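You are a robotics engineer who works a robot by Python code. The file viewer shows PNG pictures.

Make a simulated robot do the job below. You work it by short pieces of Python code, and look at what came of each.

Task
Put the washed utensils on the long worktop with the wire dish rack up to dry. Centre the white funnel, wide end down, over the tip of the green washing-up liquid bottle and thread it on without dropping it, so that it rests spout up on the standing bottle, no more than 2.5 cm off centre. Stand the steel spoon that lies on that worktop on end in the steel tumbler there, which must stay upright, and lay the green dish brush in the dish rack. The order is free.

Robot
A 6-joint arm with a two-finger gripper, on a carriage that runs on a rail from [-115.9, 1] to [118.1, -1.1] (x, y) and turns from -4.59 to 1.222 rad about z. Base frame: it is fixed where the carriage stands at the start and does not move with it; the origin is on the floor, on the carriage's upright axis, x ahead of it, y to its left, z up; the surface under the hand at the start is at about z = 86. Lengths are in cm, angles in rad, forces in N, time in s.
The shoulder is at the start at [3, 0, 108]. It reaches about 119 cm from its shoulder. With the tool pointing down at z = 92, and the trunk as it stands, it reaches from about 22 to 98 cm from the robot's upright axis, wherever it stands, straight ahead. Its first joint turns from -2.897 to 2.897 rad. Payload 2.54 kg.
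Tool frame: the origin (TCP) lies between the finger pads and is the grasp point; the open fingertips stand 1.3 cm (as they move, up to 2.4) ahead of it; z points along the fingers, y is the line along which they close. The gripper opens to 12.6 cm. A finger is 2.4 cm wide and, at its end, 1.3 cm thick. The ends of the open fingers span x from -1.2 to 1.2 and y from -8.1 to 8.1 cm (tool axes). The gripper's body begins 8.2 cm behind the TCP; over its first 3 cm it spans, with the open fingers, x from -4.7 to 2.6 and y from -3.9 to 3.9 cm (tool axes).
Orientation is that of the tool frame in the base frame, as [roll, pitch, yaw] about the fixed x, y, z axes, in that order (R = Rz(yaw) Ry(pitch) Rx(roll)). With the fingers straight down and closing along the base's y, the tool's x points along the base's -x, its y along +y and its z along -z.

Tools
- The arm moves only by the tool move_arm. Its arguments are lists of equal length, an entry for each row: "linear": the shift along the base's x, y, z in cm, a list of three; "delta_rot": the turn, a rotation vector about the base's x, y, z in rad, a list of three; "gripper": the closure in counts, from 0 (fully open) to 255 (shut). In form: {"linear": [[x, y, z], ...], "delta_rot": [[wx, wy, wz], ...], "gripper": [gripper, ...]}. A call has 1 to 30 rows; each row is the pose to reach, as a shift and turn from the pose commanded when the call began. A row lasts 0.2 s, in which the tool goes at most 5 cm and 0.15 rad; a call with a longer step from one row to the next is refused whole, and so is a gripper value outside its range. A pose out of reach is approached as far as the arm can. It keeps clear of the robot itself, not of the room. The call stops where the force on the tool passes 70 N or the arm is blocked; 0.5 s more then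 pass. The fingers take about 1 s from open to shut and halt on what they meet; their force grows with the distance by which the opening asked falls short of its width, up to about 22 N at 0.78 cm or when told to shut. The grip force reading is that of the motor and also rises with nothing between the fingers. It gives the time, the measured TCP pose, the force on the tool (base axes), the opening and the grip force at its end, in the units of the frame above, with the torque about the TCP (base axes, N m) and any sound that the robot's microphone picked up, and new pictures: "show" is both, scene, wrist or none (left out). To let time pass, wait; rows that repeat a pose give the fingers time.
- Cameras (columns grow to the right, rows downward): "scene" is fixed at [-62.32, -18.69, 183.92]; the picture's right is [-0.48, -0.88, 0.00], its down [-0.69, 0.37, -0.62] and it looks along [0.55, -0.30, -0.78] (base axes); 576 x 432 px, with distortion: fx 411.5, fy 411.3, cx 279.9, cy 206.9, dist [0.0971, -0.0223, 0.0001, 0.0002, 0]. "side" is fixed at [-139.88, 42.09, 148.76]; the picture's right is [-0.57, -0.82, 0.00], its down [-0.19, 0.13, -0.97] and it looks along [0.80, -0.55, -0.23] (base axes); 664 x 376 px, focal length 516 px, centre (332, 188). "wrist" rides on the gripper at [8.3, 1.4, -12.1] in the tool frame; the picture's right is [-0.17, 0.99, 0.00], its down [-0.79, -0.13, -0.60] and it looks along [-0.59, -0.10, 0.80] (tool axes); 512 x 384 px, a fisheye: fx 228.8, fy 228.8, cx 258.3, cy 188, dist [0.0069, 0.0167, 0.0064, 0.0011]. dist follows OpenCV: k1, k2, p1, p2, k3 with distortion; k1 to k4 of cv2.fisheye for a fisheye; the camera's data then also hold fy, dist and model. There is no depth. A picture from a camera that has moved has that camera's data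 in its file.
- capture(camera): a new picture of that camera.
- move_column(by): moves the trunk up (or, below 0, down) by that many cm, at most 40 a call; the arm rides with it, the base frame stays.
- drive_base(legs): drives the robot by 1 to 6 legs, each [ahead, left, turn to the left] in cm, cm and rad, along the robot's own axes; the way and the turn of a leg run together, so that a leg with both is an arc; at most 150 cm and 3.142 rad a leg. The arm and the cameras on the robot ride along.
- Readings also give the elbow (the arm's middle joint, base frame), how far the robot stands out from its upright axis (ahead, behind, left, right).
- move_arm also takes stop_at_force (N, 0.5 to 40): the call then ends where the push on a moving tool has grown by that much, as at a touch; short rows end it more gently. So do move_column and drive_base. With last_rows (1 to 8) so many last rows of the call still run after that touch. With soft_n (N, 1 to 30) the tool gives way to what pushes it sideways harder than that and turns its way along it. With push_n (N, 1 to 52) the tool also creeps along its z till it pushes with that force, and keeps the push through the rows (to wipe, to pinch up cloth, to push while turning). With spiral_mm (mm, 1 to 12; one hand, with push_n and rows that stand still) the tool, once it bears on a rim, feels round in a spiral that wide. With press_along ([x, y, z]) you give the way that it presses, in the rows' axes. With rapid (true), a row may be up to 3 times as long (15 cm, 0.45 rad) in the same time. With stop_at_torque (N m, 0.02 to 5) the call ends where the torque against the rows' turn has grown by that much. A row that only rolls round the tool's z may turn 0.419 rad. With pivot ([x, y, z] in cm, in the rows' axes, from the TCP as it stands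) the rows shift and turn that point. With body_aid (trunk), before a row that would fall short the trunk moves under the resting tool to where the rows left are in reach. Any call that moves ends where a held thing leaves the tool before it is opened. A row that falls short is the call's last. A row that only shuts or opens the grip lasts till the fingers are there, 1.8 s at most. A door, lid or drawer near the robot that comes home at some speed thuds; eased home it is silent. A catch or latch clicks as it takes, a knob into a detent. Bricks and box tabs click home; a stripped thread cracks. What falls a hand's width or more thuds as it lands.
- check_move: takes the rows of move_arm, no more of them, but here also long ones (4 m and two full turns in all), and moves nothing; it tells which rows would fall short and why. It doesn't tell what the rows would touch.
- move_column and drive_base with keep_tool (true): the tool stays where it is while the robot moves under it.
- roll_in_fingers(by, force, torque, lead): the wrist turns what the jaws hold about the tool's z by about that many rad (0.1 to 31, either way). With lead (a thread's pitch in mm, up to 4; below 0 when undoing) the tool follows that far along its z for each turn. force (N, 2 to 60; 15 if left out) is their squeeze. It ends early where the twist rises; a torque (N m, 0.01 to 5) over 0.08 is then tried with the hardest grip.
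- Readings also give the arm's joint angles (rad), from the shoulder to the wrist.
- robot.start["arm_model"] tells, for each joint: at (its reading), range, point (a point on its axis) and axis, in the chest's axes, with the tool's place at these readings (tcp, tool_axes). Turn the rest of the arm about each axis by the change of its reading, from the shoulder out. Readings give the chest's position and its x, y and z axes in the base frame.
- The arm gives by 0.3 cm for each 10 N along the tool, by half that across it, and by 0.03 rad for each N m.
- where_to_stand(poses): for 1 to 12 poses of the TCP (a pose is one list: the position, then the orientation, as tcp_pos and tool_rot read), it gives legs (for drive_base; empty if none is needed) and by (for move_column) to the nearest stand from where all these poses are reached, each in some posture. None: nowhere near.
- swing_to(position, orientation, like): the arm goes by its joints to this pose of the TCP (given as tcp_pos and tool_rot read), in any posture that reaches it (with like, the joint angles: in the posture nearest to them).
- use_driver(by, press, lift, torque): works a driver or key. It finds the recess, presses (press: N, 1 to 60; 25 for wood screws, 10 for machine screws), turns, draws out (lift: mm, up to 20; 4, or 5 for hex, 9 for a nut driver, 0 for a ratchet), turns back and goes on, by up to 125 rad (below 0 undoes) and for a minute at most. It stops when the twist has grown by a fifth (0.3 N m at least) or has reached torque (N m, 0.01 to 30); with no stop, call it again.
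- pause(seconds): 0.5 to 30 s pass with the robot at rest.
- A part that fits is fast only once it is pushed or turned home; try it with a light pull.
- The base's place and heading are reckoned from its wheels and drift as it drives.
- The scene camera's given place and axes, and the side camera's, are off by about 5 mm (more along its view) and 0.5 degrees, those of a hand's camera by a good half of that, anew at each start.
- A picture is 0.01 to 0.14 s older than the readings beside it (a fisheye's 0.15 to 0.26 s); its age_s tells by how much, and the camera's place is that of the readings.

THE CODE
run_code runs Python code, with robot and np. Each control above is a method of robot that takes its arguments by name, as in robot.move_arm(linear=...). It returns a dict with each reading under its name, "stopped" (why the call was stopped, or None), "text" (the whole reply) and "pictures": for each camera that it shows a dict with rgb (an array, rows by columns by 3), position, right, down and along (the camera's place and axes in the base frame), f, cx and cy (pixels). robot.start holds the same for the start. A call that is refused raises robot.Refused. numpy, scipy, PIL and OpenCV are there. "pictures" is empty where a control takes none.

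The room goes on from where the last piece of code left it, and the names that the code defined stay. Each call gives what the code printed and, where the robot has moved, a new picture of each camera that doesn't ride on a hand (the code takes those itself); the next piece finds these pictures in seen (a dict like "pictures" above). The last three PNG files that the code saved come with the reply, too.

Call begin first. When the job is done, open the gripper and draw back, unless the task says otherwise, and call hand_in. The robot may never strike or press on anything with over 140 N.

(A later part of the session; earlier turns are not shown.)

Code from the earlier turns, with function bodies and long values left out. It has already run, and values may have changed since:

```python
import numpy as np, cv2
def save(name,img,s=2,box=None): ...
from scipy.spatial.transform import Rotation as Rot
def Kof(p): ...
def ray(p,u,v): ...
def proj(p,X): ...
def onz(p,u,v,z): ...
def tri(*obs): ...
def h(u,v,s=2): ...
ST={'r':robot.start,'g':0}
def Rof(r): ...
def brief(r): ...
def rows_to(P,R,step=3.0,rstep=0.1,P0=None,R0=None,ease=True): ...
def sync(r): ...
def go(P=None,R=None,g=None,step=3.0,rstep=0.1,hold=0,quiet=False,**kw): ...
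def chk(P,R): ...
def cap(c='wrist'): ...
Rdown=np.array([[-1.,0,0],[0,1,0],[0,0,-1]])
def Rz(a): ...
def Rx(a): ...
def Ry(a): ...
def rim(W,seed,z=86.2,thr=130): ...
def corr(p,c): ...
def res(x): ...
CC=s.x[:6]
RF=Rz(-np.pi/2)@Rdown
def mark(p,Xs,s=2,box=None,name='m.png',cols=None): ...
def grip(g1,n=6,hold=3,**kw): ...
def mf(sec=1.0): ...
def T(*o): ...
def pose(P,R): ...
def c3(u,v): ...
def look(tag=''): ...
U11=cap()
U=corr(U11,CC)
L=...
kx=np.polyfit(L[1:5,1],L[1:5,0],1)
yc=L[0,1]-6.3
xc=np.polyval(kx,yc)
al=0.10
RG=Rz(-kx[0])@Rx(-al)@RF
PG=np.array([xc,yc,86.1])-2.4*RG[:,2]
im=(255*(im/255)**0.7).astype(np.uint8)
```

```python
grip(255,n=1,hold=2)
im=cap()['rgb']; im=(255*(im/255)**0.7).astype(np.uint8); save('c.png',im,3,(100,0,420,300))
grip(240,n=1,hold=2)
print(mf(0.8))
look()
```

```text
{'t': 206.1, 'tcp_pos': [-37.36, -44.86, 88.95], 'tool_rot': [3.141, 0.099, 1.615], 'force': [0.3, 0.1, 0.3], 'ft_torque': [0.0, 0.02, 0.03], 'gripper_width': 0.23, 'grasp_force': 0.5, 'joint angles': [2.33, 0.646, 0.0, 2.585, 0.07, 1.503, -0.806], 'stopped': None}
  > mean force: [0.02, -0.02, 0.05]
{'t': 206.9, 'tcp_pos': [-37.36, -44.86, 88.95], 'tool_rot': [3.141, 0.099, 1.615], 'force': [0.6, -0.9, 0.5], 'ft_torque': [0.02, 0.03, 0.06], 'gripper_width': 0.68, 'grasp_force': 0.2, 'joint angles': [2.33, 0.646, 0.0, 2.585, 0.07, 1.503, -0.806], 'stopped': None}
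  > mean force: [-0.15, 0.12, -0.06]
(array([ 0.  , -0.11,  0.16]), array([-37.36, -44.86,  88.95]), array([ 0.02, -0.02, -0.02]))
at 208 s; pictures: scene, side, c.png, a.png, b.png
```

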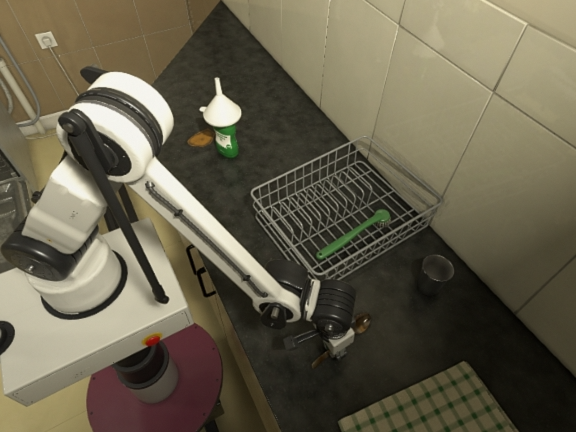

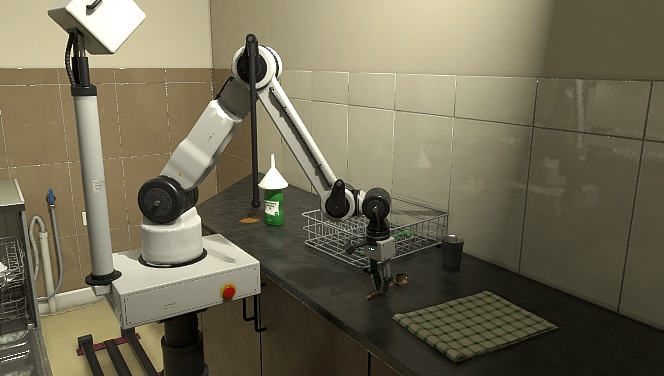

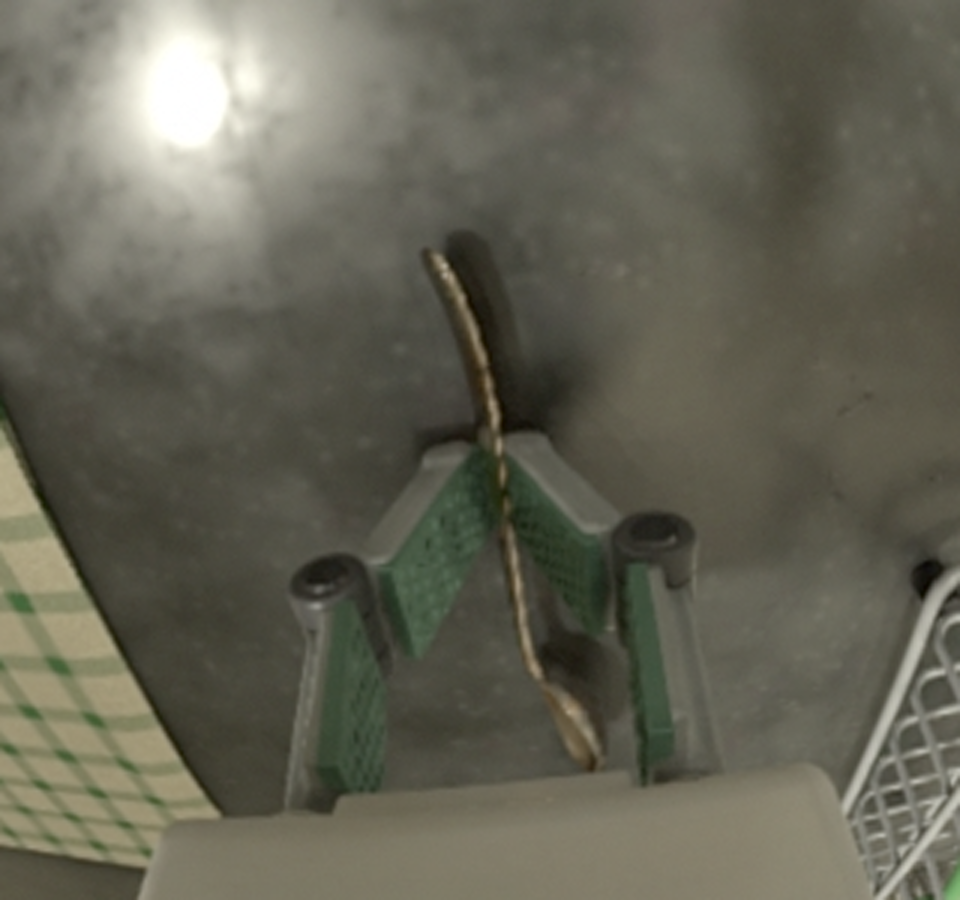

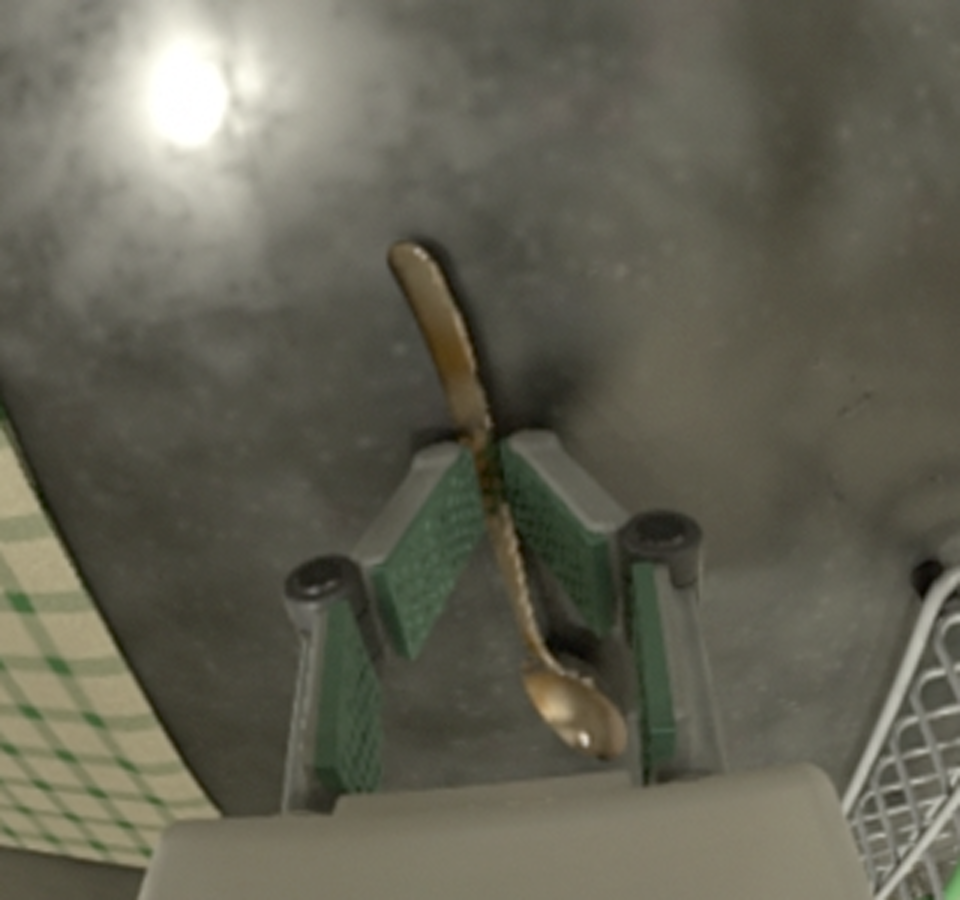

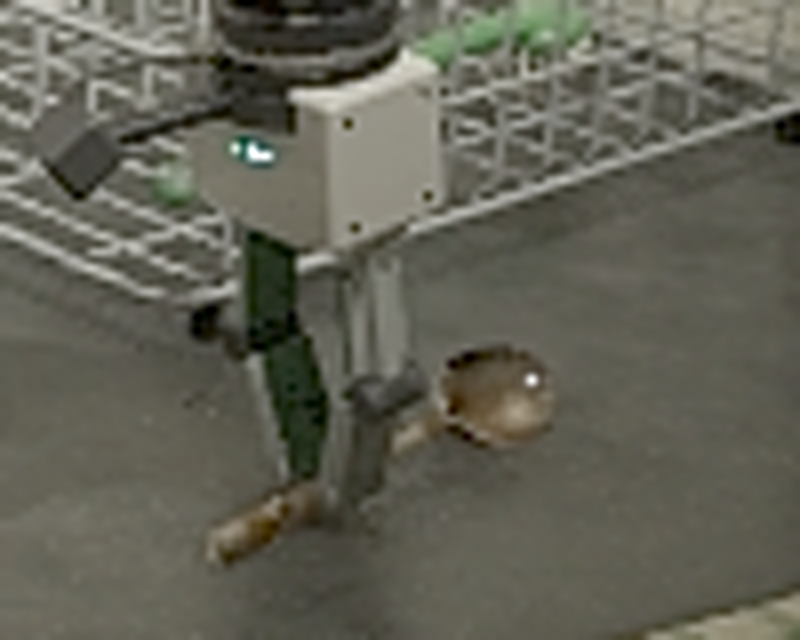

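```python
grip(255,n=1,hold=3)
for i in range(3):
    r=robot.pause(seconds=1); print(r['gripper_width'],r['grasp_force'],r['mean force'],r['tcp_pos'])
im=cap()['rgb']; im=(255*(im/255)**0.6).astype(np.uint8); save('c.png',im,8,(215,105,320,225))
look()
```

```text
{'t': 209.3, 'tcp_pos': [-37.32, -44.88, 89.18], 'tool_rot': [-3.141, 0.099, 1.615], 'force': [-1.8, 0.1, 3.6], 'ft_torque': [-0.01, 0.05, -0.04], 'gripper_width': 0.3, 'grasp_force': 19.5, 'joint angles': [2.33, 0.642, 0.0, 2.581, 0.068, 1.503, -0.805], 'stopped': None}
  > mean force: [-0.98, -0.36, 2.32]
0.3 19.8 [-1.01, -0.11, 3.87] [-37.31, -44.88, 89.18]
0.3 19.8 [-0.89, -0.09, 3.89] [-37.3, -44.88, 89.18]
0.21 19.2 [-0.64, -0.11, 3.71] [-37.3, -44.88, 89.19]
at 212 s; pictures: scene, side, c.png, a.png, b.png
```

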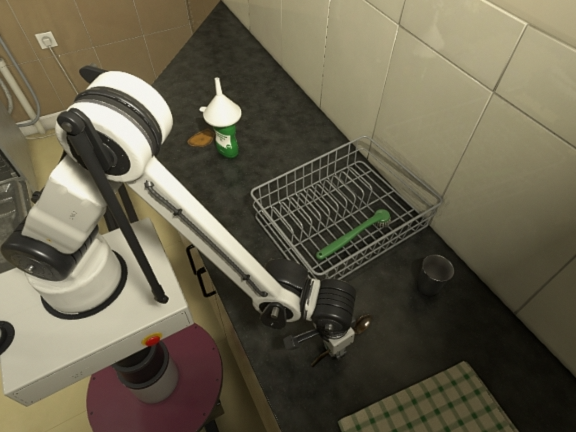

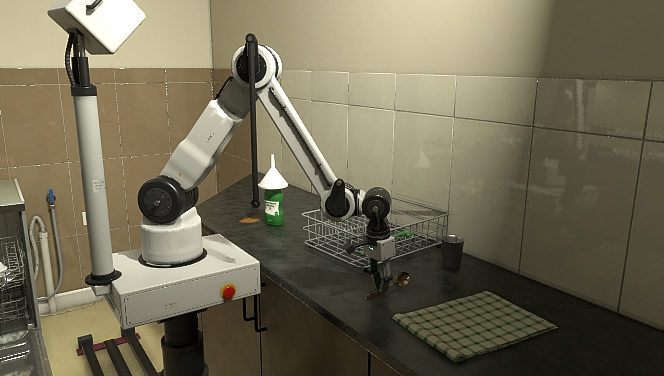

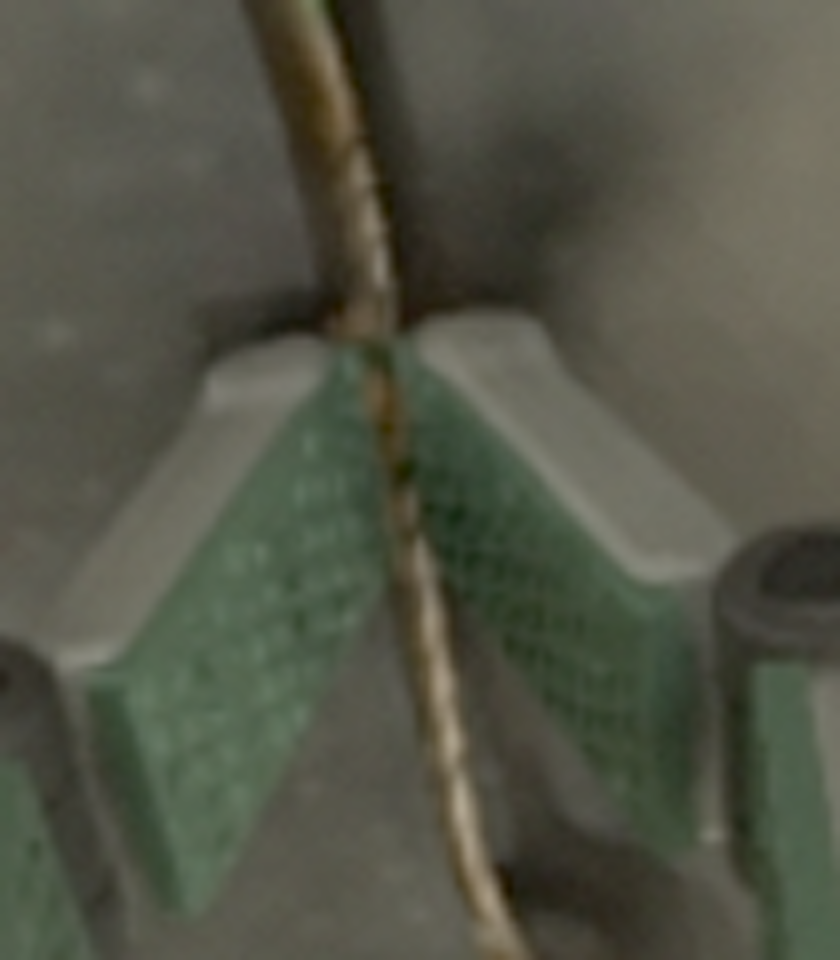

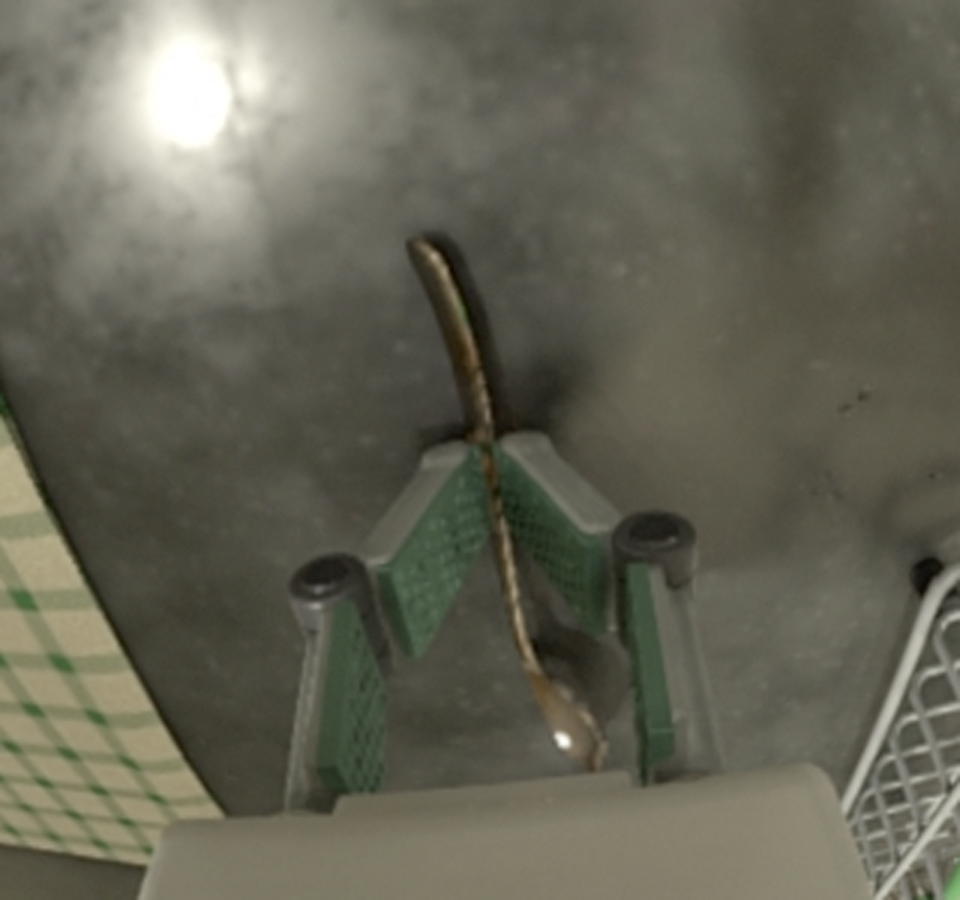

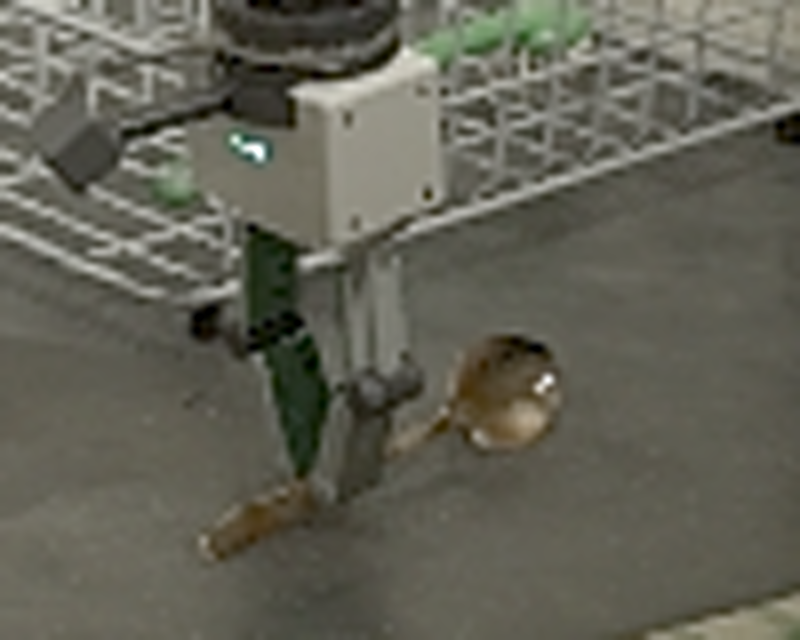

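```python
go(ST['P']+[0,0,1.7],hold=3,step=0.2)
A1=cap()
for i in range(3):
    r=robot.pause(seconds=2); print(r['gripper_width'],r['grasp_force'],r['mean force'],r['tcp_pos'])
A2=cap()
im=np.hstack([A1['rgb'][60:270,210:320],A2['rgb'][60:270,210:320]]); im=(255*(im/255)**0.6).astype(np.uint8); save('c.png',im,5)
look()
```

```text
{'t': 214.8, 'tcp_pos': [-37.43, -44.78, 90.79], 'tool_rot': [3.141, 0.097, 1.615], 'force': [-0.1, 0.3, -0.8], 'ft_torque': [0.01, 0.02, 0.02], 'gripper_width': 0.2, 'grasp_force': 18.5, 'joint angles': [2.332, 0.611, 0.0, 2.546, 0.07, 1.504, -0.806], 'stopped': None}
  > mean force: [0.29, 0.04, -0.12]
0.2 19.1 [0.11, -0.02, -0.52] [-37.43, -44.79, 90.78]
0.18 19.0 [-0.06, -0.05, -0.34] [-37.43, -44.79, 90.78]
0.18 19.3 [0.0, 0.24, -0.52] [-37.43, -44.79, 90.78]
at 221 s; pictures: scene, side, c.png, a.png, b.png
```

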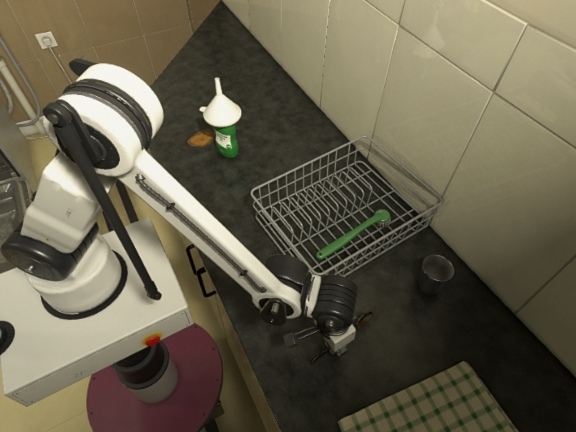

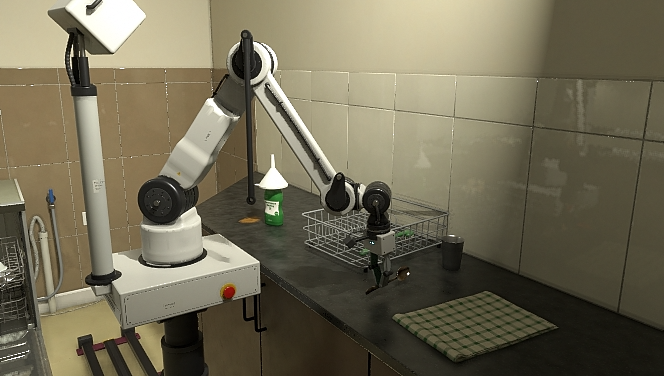

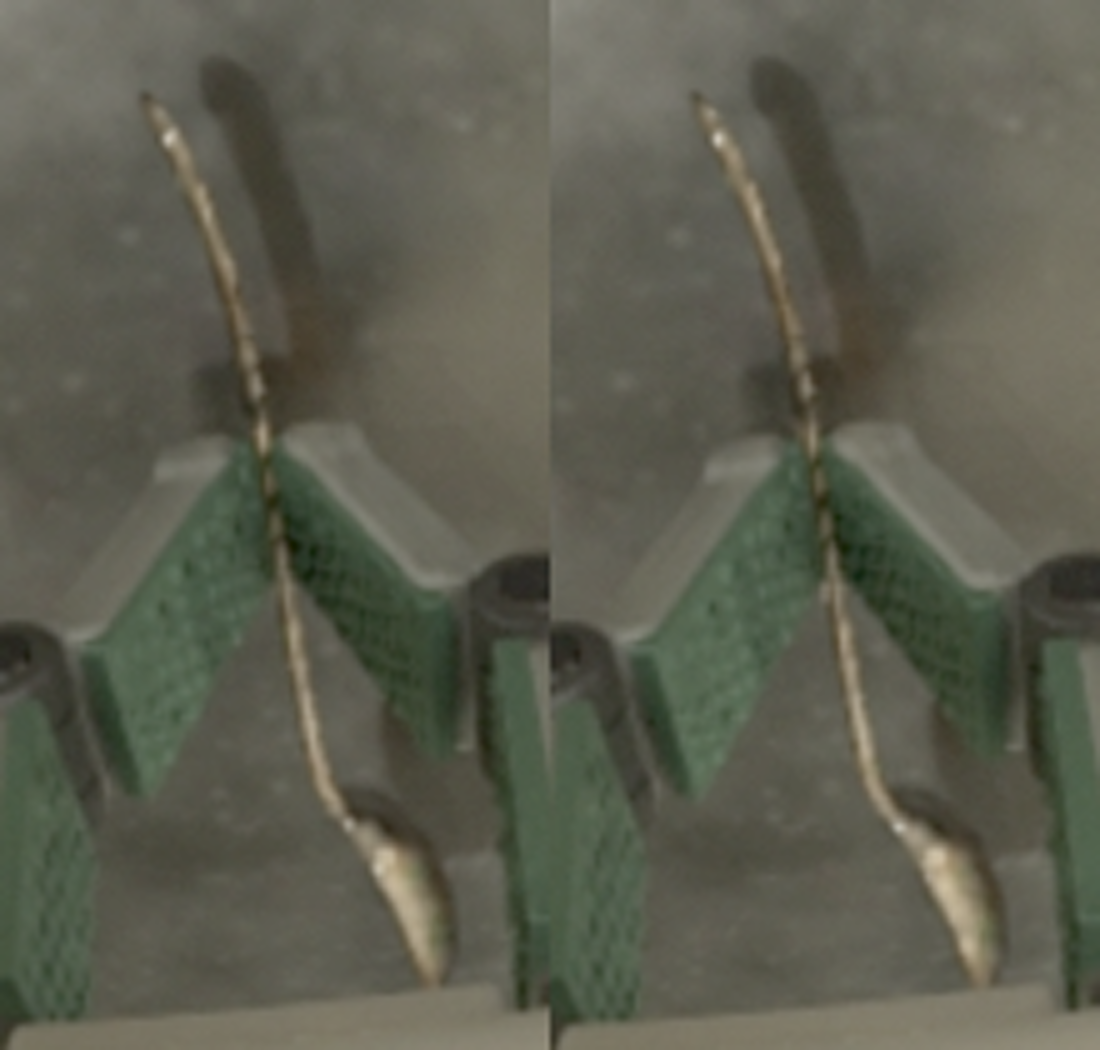

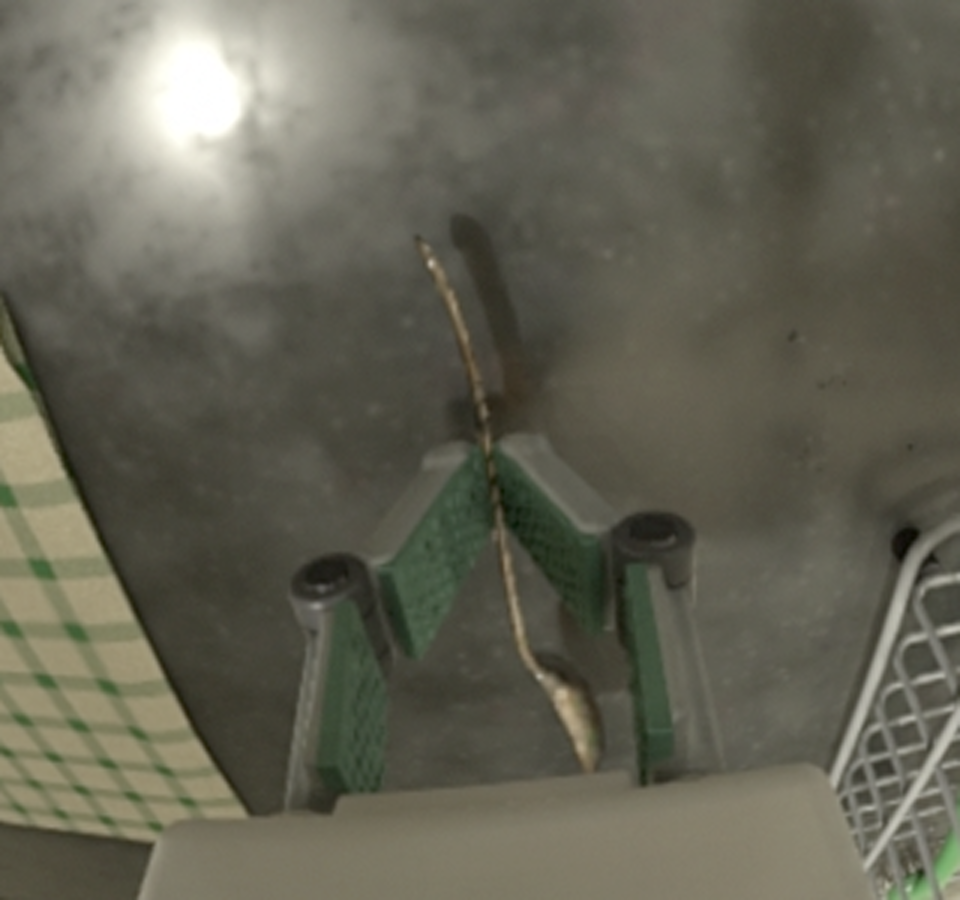

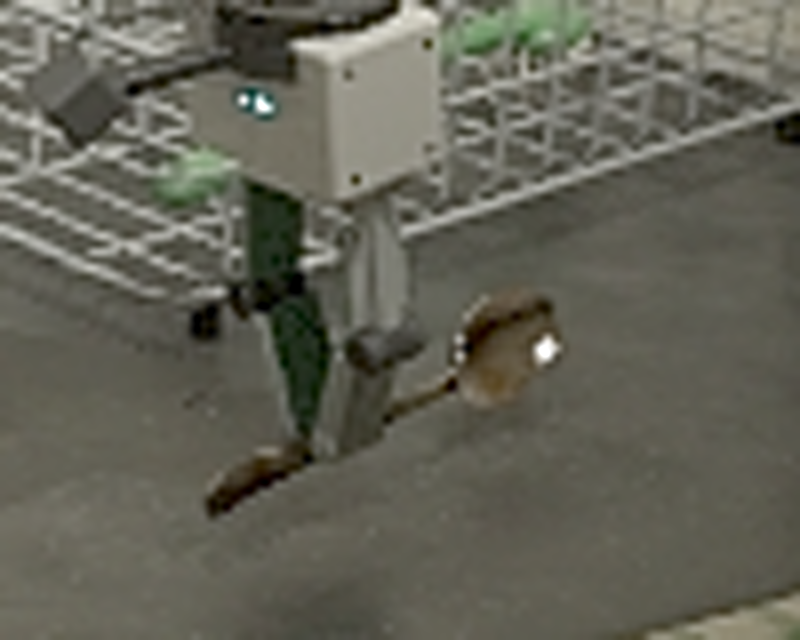

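```python
def intool(W,r,u,v,z):
    o,d=ray(corr(W,CC),u,v); R=Rof(r); o=R.T@(o-np.array(r['tcp_pos'])); d=R.T@d
    return o+d*(z-o[2])/d[2]
for q in [(418,238),(490,470),(535,672),(588,772)]: print(intool(A2,r,*c3(*q),2.4))
go([-38,-46,100],step=1.5,hold=0,quiet=True)
go([-46,-54,110],RF,step=2,hold=1)
psi=0.44; tau=np.radians(70)
R2=Rz(psi)@Rz(np.pi/2)@Rdown
RI=Rz(psi)@Rx(-tau)@Rz(np.pi/2)@Rdown
print(Rot.from_matrix(R2@RF.T).as_rotvec())
chk([-46,-54,110],R2)
go([-46,-54,110],R2,rstep=0.1,hold=1)
chk([-39,-68,111],RI)
print(robot.where_to_stand(poses=[pose([-34.5,-76.5,111],RI),pose([-34.5,-76.5,98],RI)])['text'])
im=cap()['rgb']; im=(255*(im/255)**0.7).astype(np.uint8); save('a.png',im,2)
```

```text
[ 6.35 -0.5   2.4 ]
[0.49 0.08 2.4 ]
[-6.71  0.35  2.4 ]
[-12.38   1.7    2.4 ]
{'t': 225.0, 'tcp_pos': [-45.99, -54.14, 110.04], 'tool_rot': [3.137, -0.002, 1.576], 'force': [-0.4, 0.3, -0.8], 'ft_torque': [0.03, 0.0, 0.02], 'gripper_width': 0.18, 'grasp_force': 19.2, 'joint angles': [2.307, 0.586, 0.0, 1.955, 0.002, 1.574, -0.74], 'stopped': None}
[-0.  -0.  -2.7]
every row is in reach
{'t': 231.0, 'tcp_pos': [-46.06, -54.12, 109.91], 'tool_rot': [-3.141, -0.001, -1.124], 'force': [-0.6, 0.3, -0.3], 'ft_torque': [0.0, -0.01, -0.01], 'gripper_width': 0.18, 'grasp_force': 18.8, 'joint angles': [2.307, 0.585, 0.0, 1.958, 0.002, 1.571, 1.958], 'stopped': None}
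every row is in reach
legs: []
by: 0.0
at 231 s; pictures: scene, side, a.png
```

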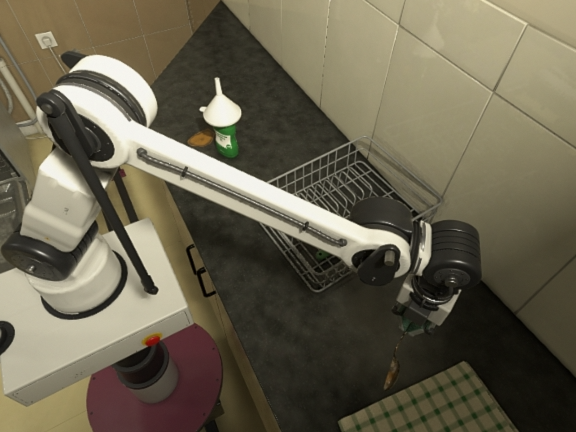

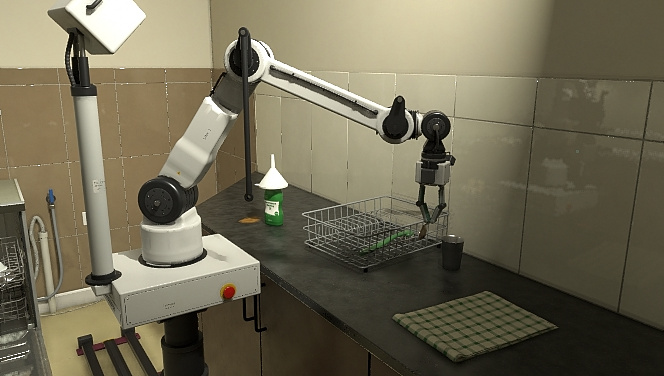

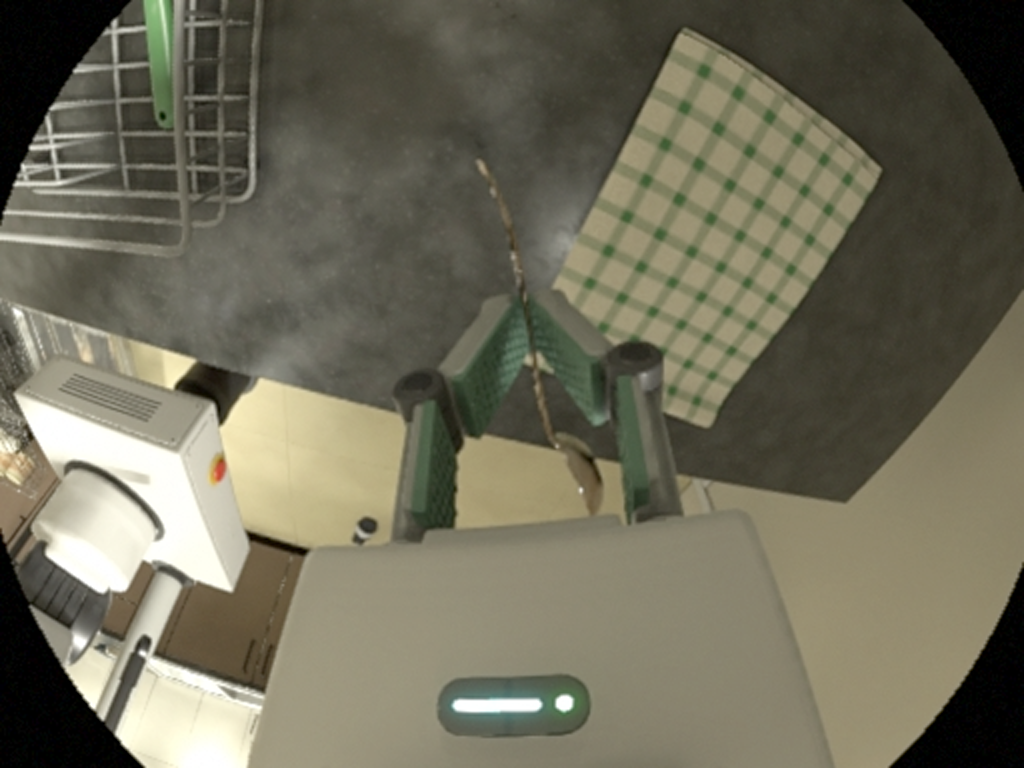

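```python
go([-41,-66,112],RI,rstep=0.07,step=1.5,hold=3)
rB=ST['r']; print(rB['elbow'])
B1=cap(); Ds=cap('side'); Ss=cap('scene')
def g7(im,g=0.65): return (255*(im/255)**g).astype(np.uint8)
tipT=np.array([-12.4,1.7,2.4]); 
def Wp(r,v): return np.array(r['tcp_pos'])+Rof(r)@np.array(v)
pts_=[Wp(rB,tipT),Wp(rB,[0,0,2.4]),Wp(rB,[6.35,-0.5,2.4]),[-35,-75.6,95.2]]; print(np.array(pts_))
for n,p_,box,s in (('a',corr(B1,CC),None,2),('b',Ds,(380,160,500,290),7),('c',Ss,(380,200,520,340),7)):
    q=dict(p_); q['rgb']=g7(p_['rgb']); mark(q,pts_,s,box,n+'.png')
```

```text
{'t': 235.3, 'tcp_pos': [-40.84, -66.07, 111.87], 'tool_rot': [3.134, -1.224, -1.124], 'force': [0.2, 0.0, -1.3], 'ft_torque': [0.01, -0.03, -0.02], 'gripper_width': 0.18, 'grasp_force': 19.2, 'joint angles': [2.429, 0.695, 0.0, 2.258, 1.211, 1.314, 1.663], 'stopped': None}
  > mean force: [0.35, -0.45, -0.07]
[-18.72, -18.84, 146.19]
[[-43.24 -65.04  99.4 ]
 [-39.88 -68.11 111.05]
 [-38.5  -69.85 117.02]
 [-35.   -75.6   95.2 ]]
at 235 s; pictures: scene, side, a.png, b.png, c.png
```

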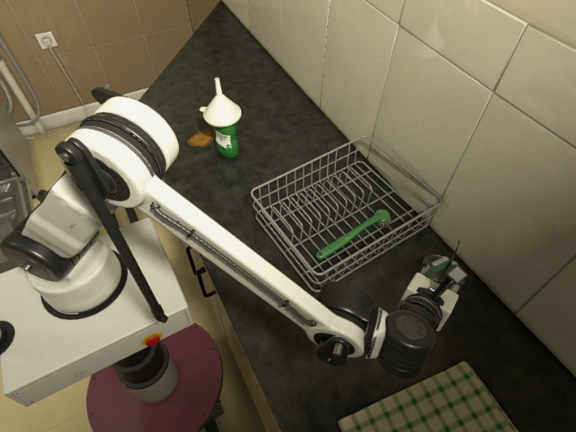

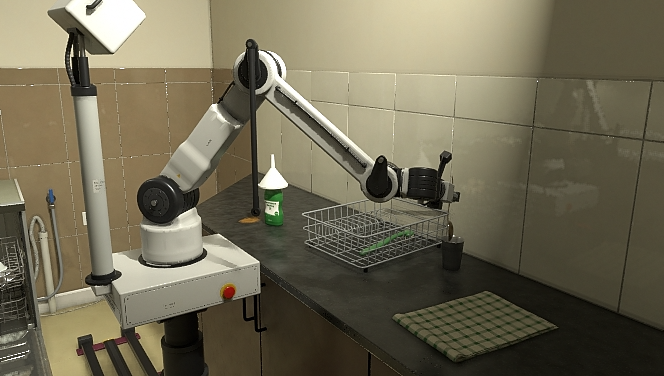

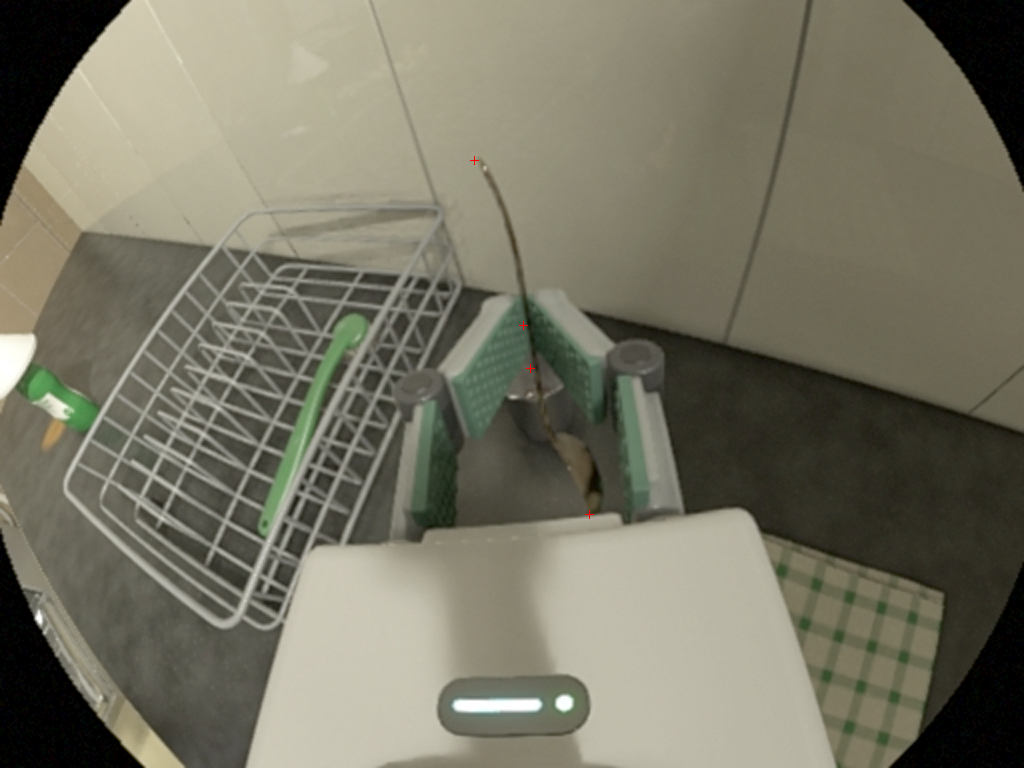

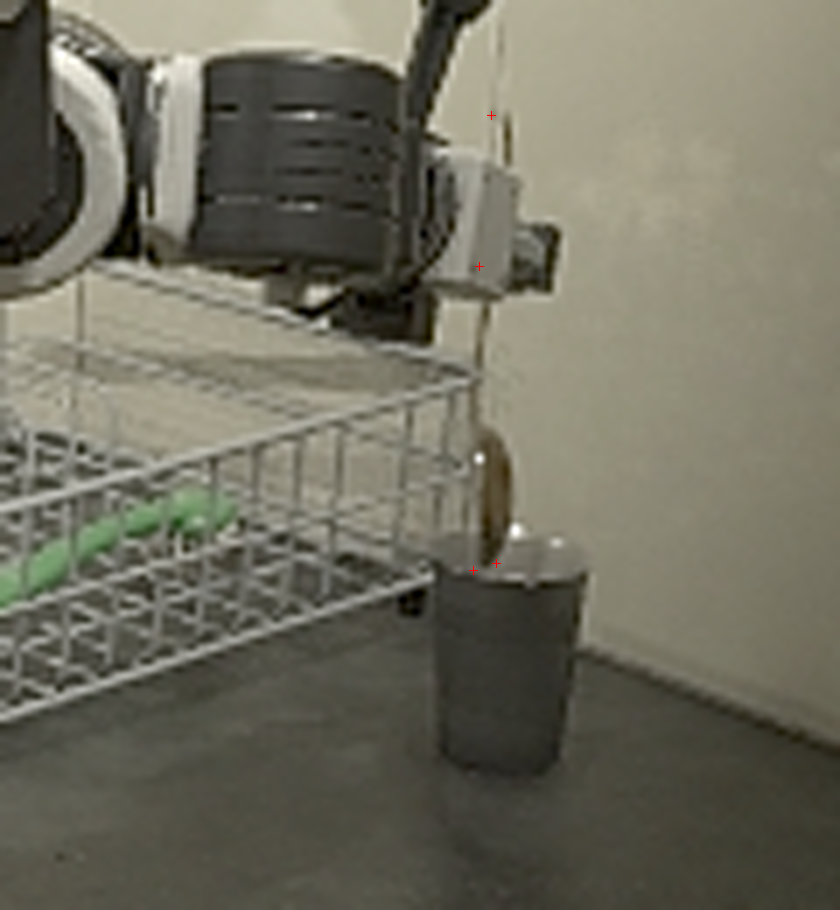

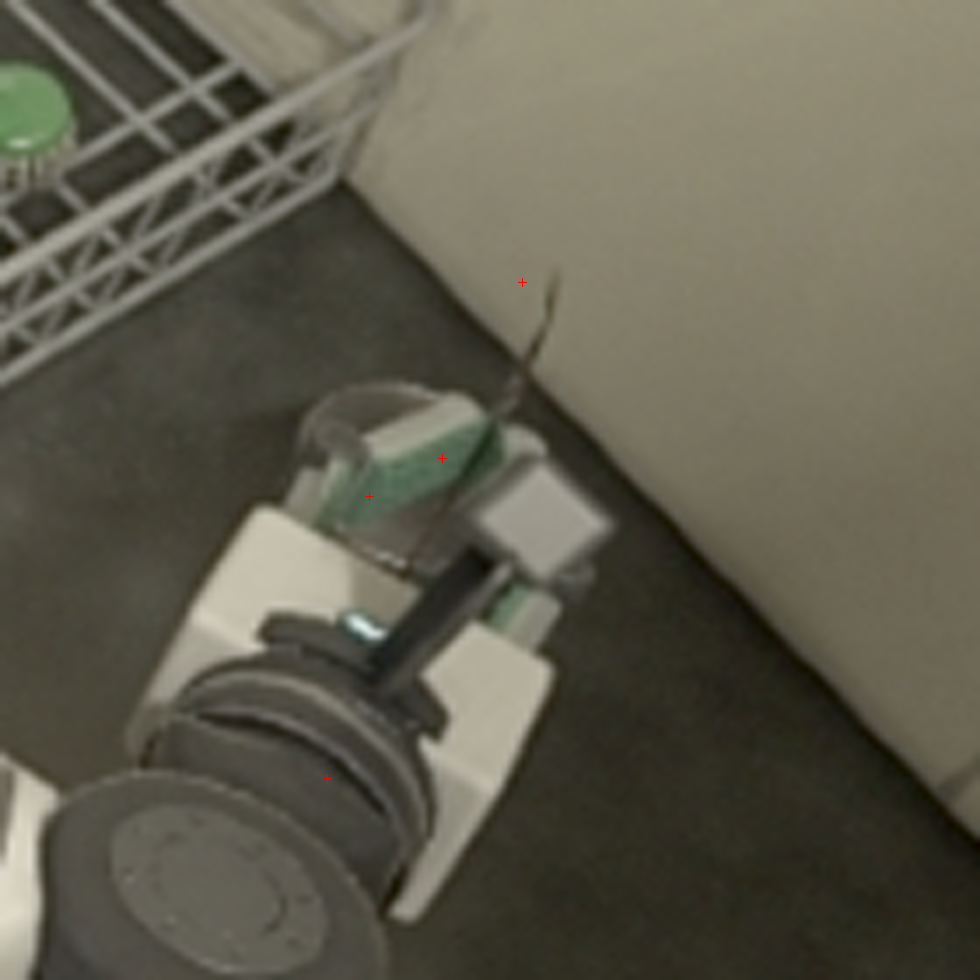

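```python
u_=np.array([np.sin(psi),-np.cos(psi),0]); TC=np.array([-35.0,-75.6,0])
bowlT=np.array([-9.4,1.45,2.4])
Pxy=TC-0.3*u_-RI@bowlT; 
def Pfor(tipz): 
    P=Pxy.copy(); P[2]=tipz-(RI@tipT)[2]; return P
print(Pfor(97.5),Pfor(86.3))
chk(Pfor(86.3),RI)
go(Pfor(99),RI,step=1.5,hold=1,quiet=True)
go(Pfor(96.7),RI,step=1.0,hold=3)
def view3():
    rB=ST['r']; B1=cap(); Ds=cap('side'); Ss=cap('scene')
    circ=[[TC[0]+3.6*np.cos(a),TC[1]+3.6*np.sin(a),95.1] for a in np.arange(12)*np.pi/6]
    pts_=[Wp(rB,tipT),Wp(rB,bowlT)]; print(np.array(pts_),rB['elbow'])
    cols=[(255,0,0)]*2+[(0,255,255)]*12
    for n,p_,box,s in (('a',corr(B1,CC),(190,130,370,300),6),('b',Ds,(380,160,500,290),7),('c',Ss,(380,200,520,340),7)):
        q=dict(p_); q['rgb']=g7(p_['rgb']); mark(q,pts_+circ if n=='a' else [],s,box,n+'.png',cols)
view3()
```

```text
[-33.41 -75.58 109.97] [-33.41 -75.58  98.77]
every row is in reach
{'t': 239.1, 'tcp_pos': [-33.39, -75.51, 109.03], 'tool_rot': [3.135, -1.224, -1.126], 'force': [0.2, -0.3, -0.3], 'ft_torque': [-0.02, -0.01, 0.0], 'gripper_width': 0.18, 'grasp_force': 19.2, 'joint angles': [2.26, 0.761, 0.0, 2.288, 1.19, 1.157, 1.728], 'stopped': None}
  > mean force: [-0.09, 0.25, -0.49]
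[[-35.79 -74.47  96.56]
 [-35.12 -75.29  99.38]] [-16.34, -24.16, 144.13]
at 239 s; pictures: scene, side, a.png, b.png, c.png
```

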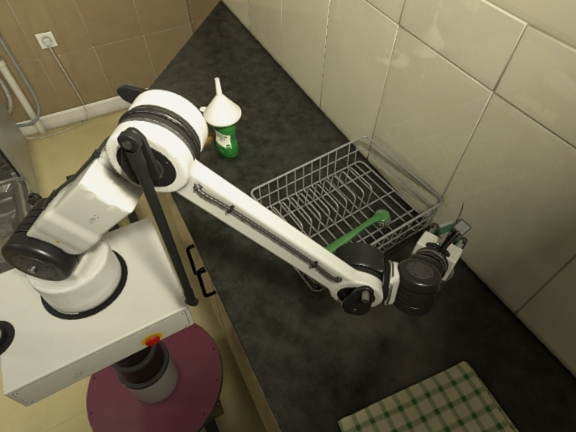

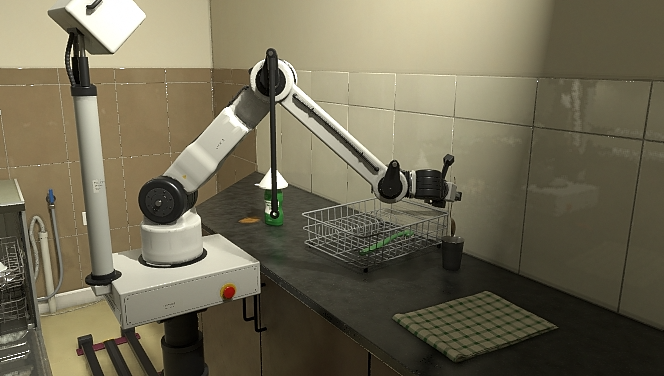

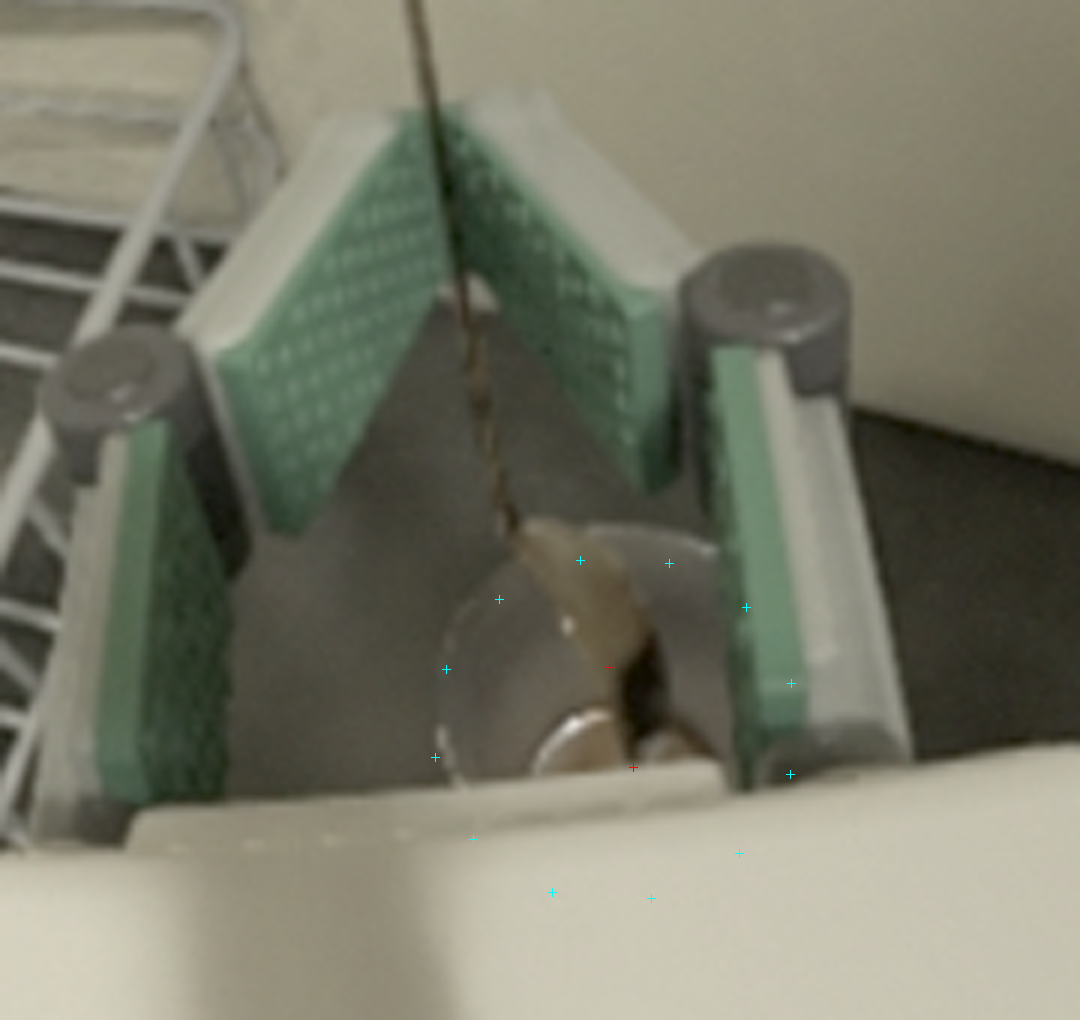

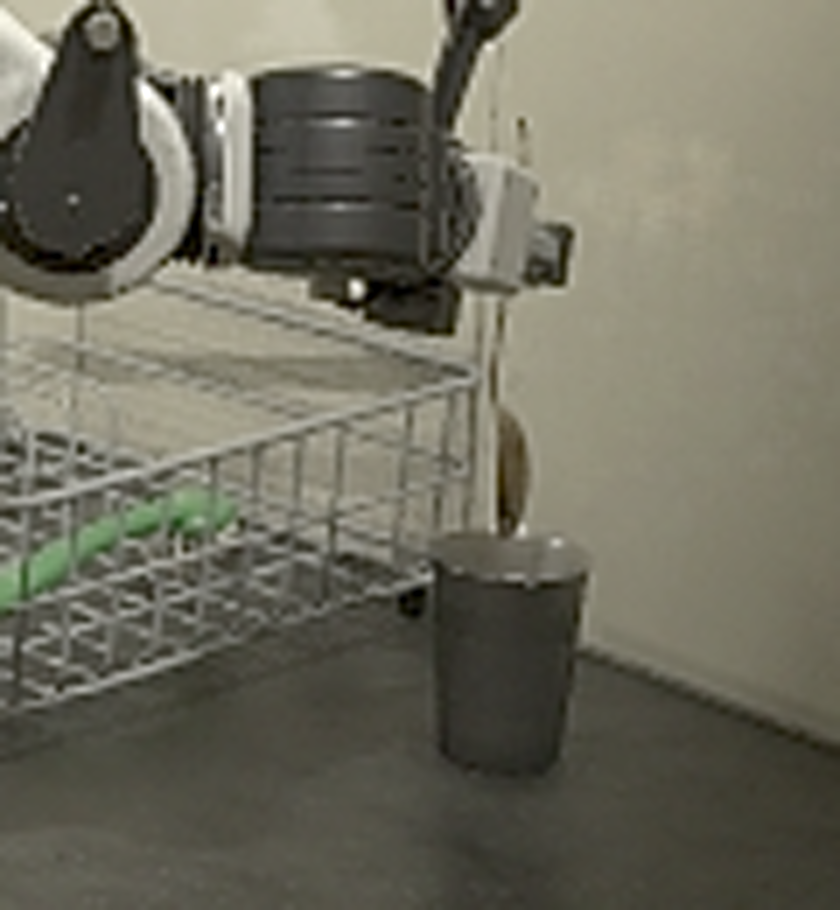

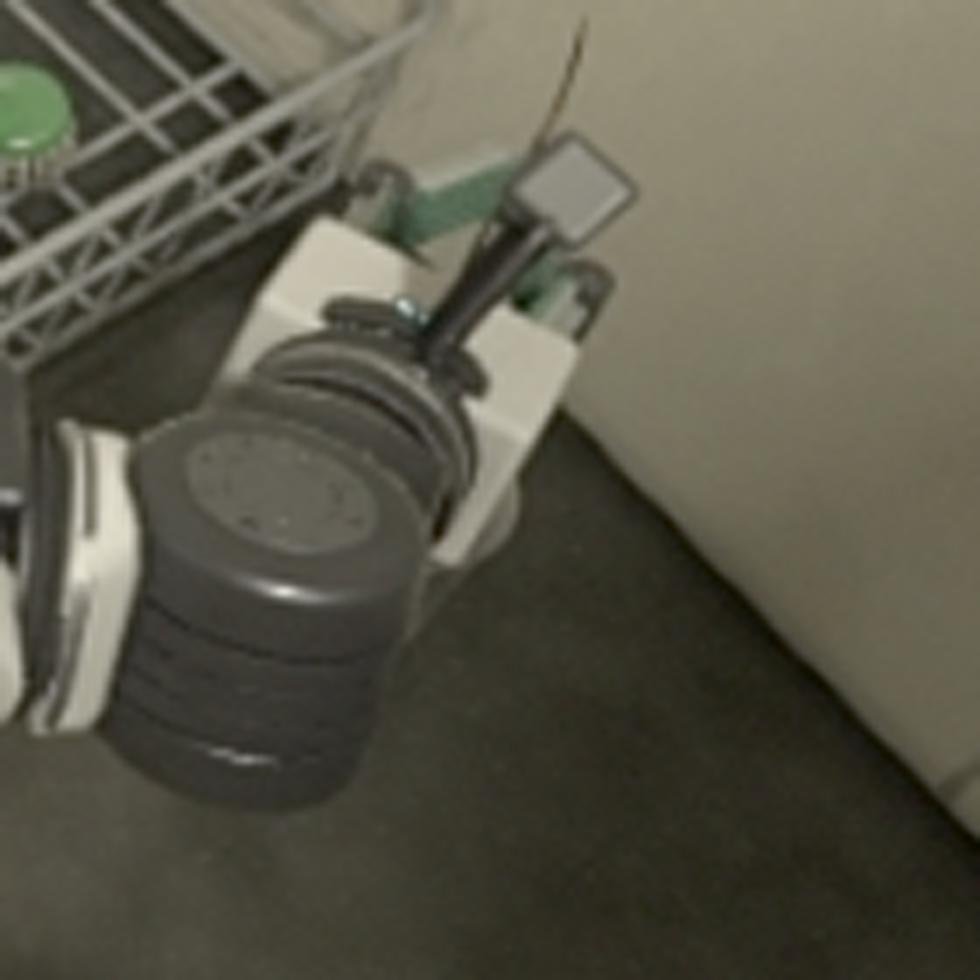

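```python
TC=TC+0.55*u_; Pxy=TC-0.3*u_-RI@bowlT
go(Pfor(96.5),RI,hold=1,quiet=True)
go(Pfor(88.5),RI,step=0.5,hold=2,stop_at_force=2)
view3()
```

```text
{'t': 243.6, 'tcp_pos': [-33.26, -76.19, 100.91], 'tool_rot': [3.137, -1.225, -1.126], 'force': [0.3, -0.4, -0.8], 'ft_torque': [-0.01, -0.03, -0.01], 'gripper_width': 0.18, 'grasp_force': 19.3, 'joint angles': [2.255, 0.894, 0.0, 2.416, 1.19, 1.15, 1.731], 'stopped': None}
  > mean force: [-0.36, -0.33, -0.81]
[[-35.64 -75.16  88.43]
 [-34.98 -75.98  91.26]] [-18.76, -27.15, 139.59]
at 244 s; pictures: scene, side, a.png, b.png, c.png
```

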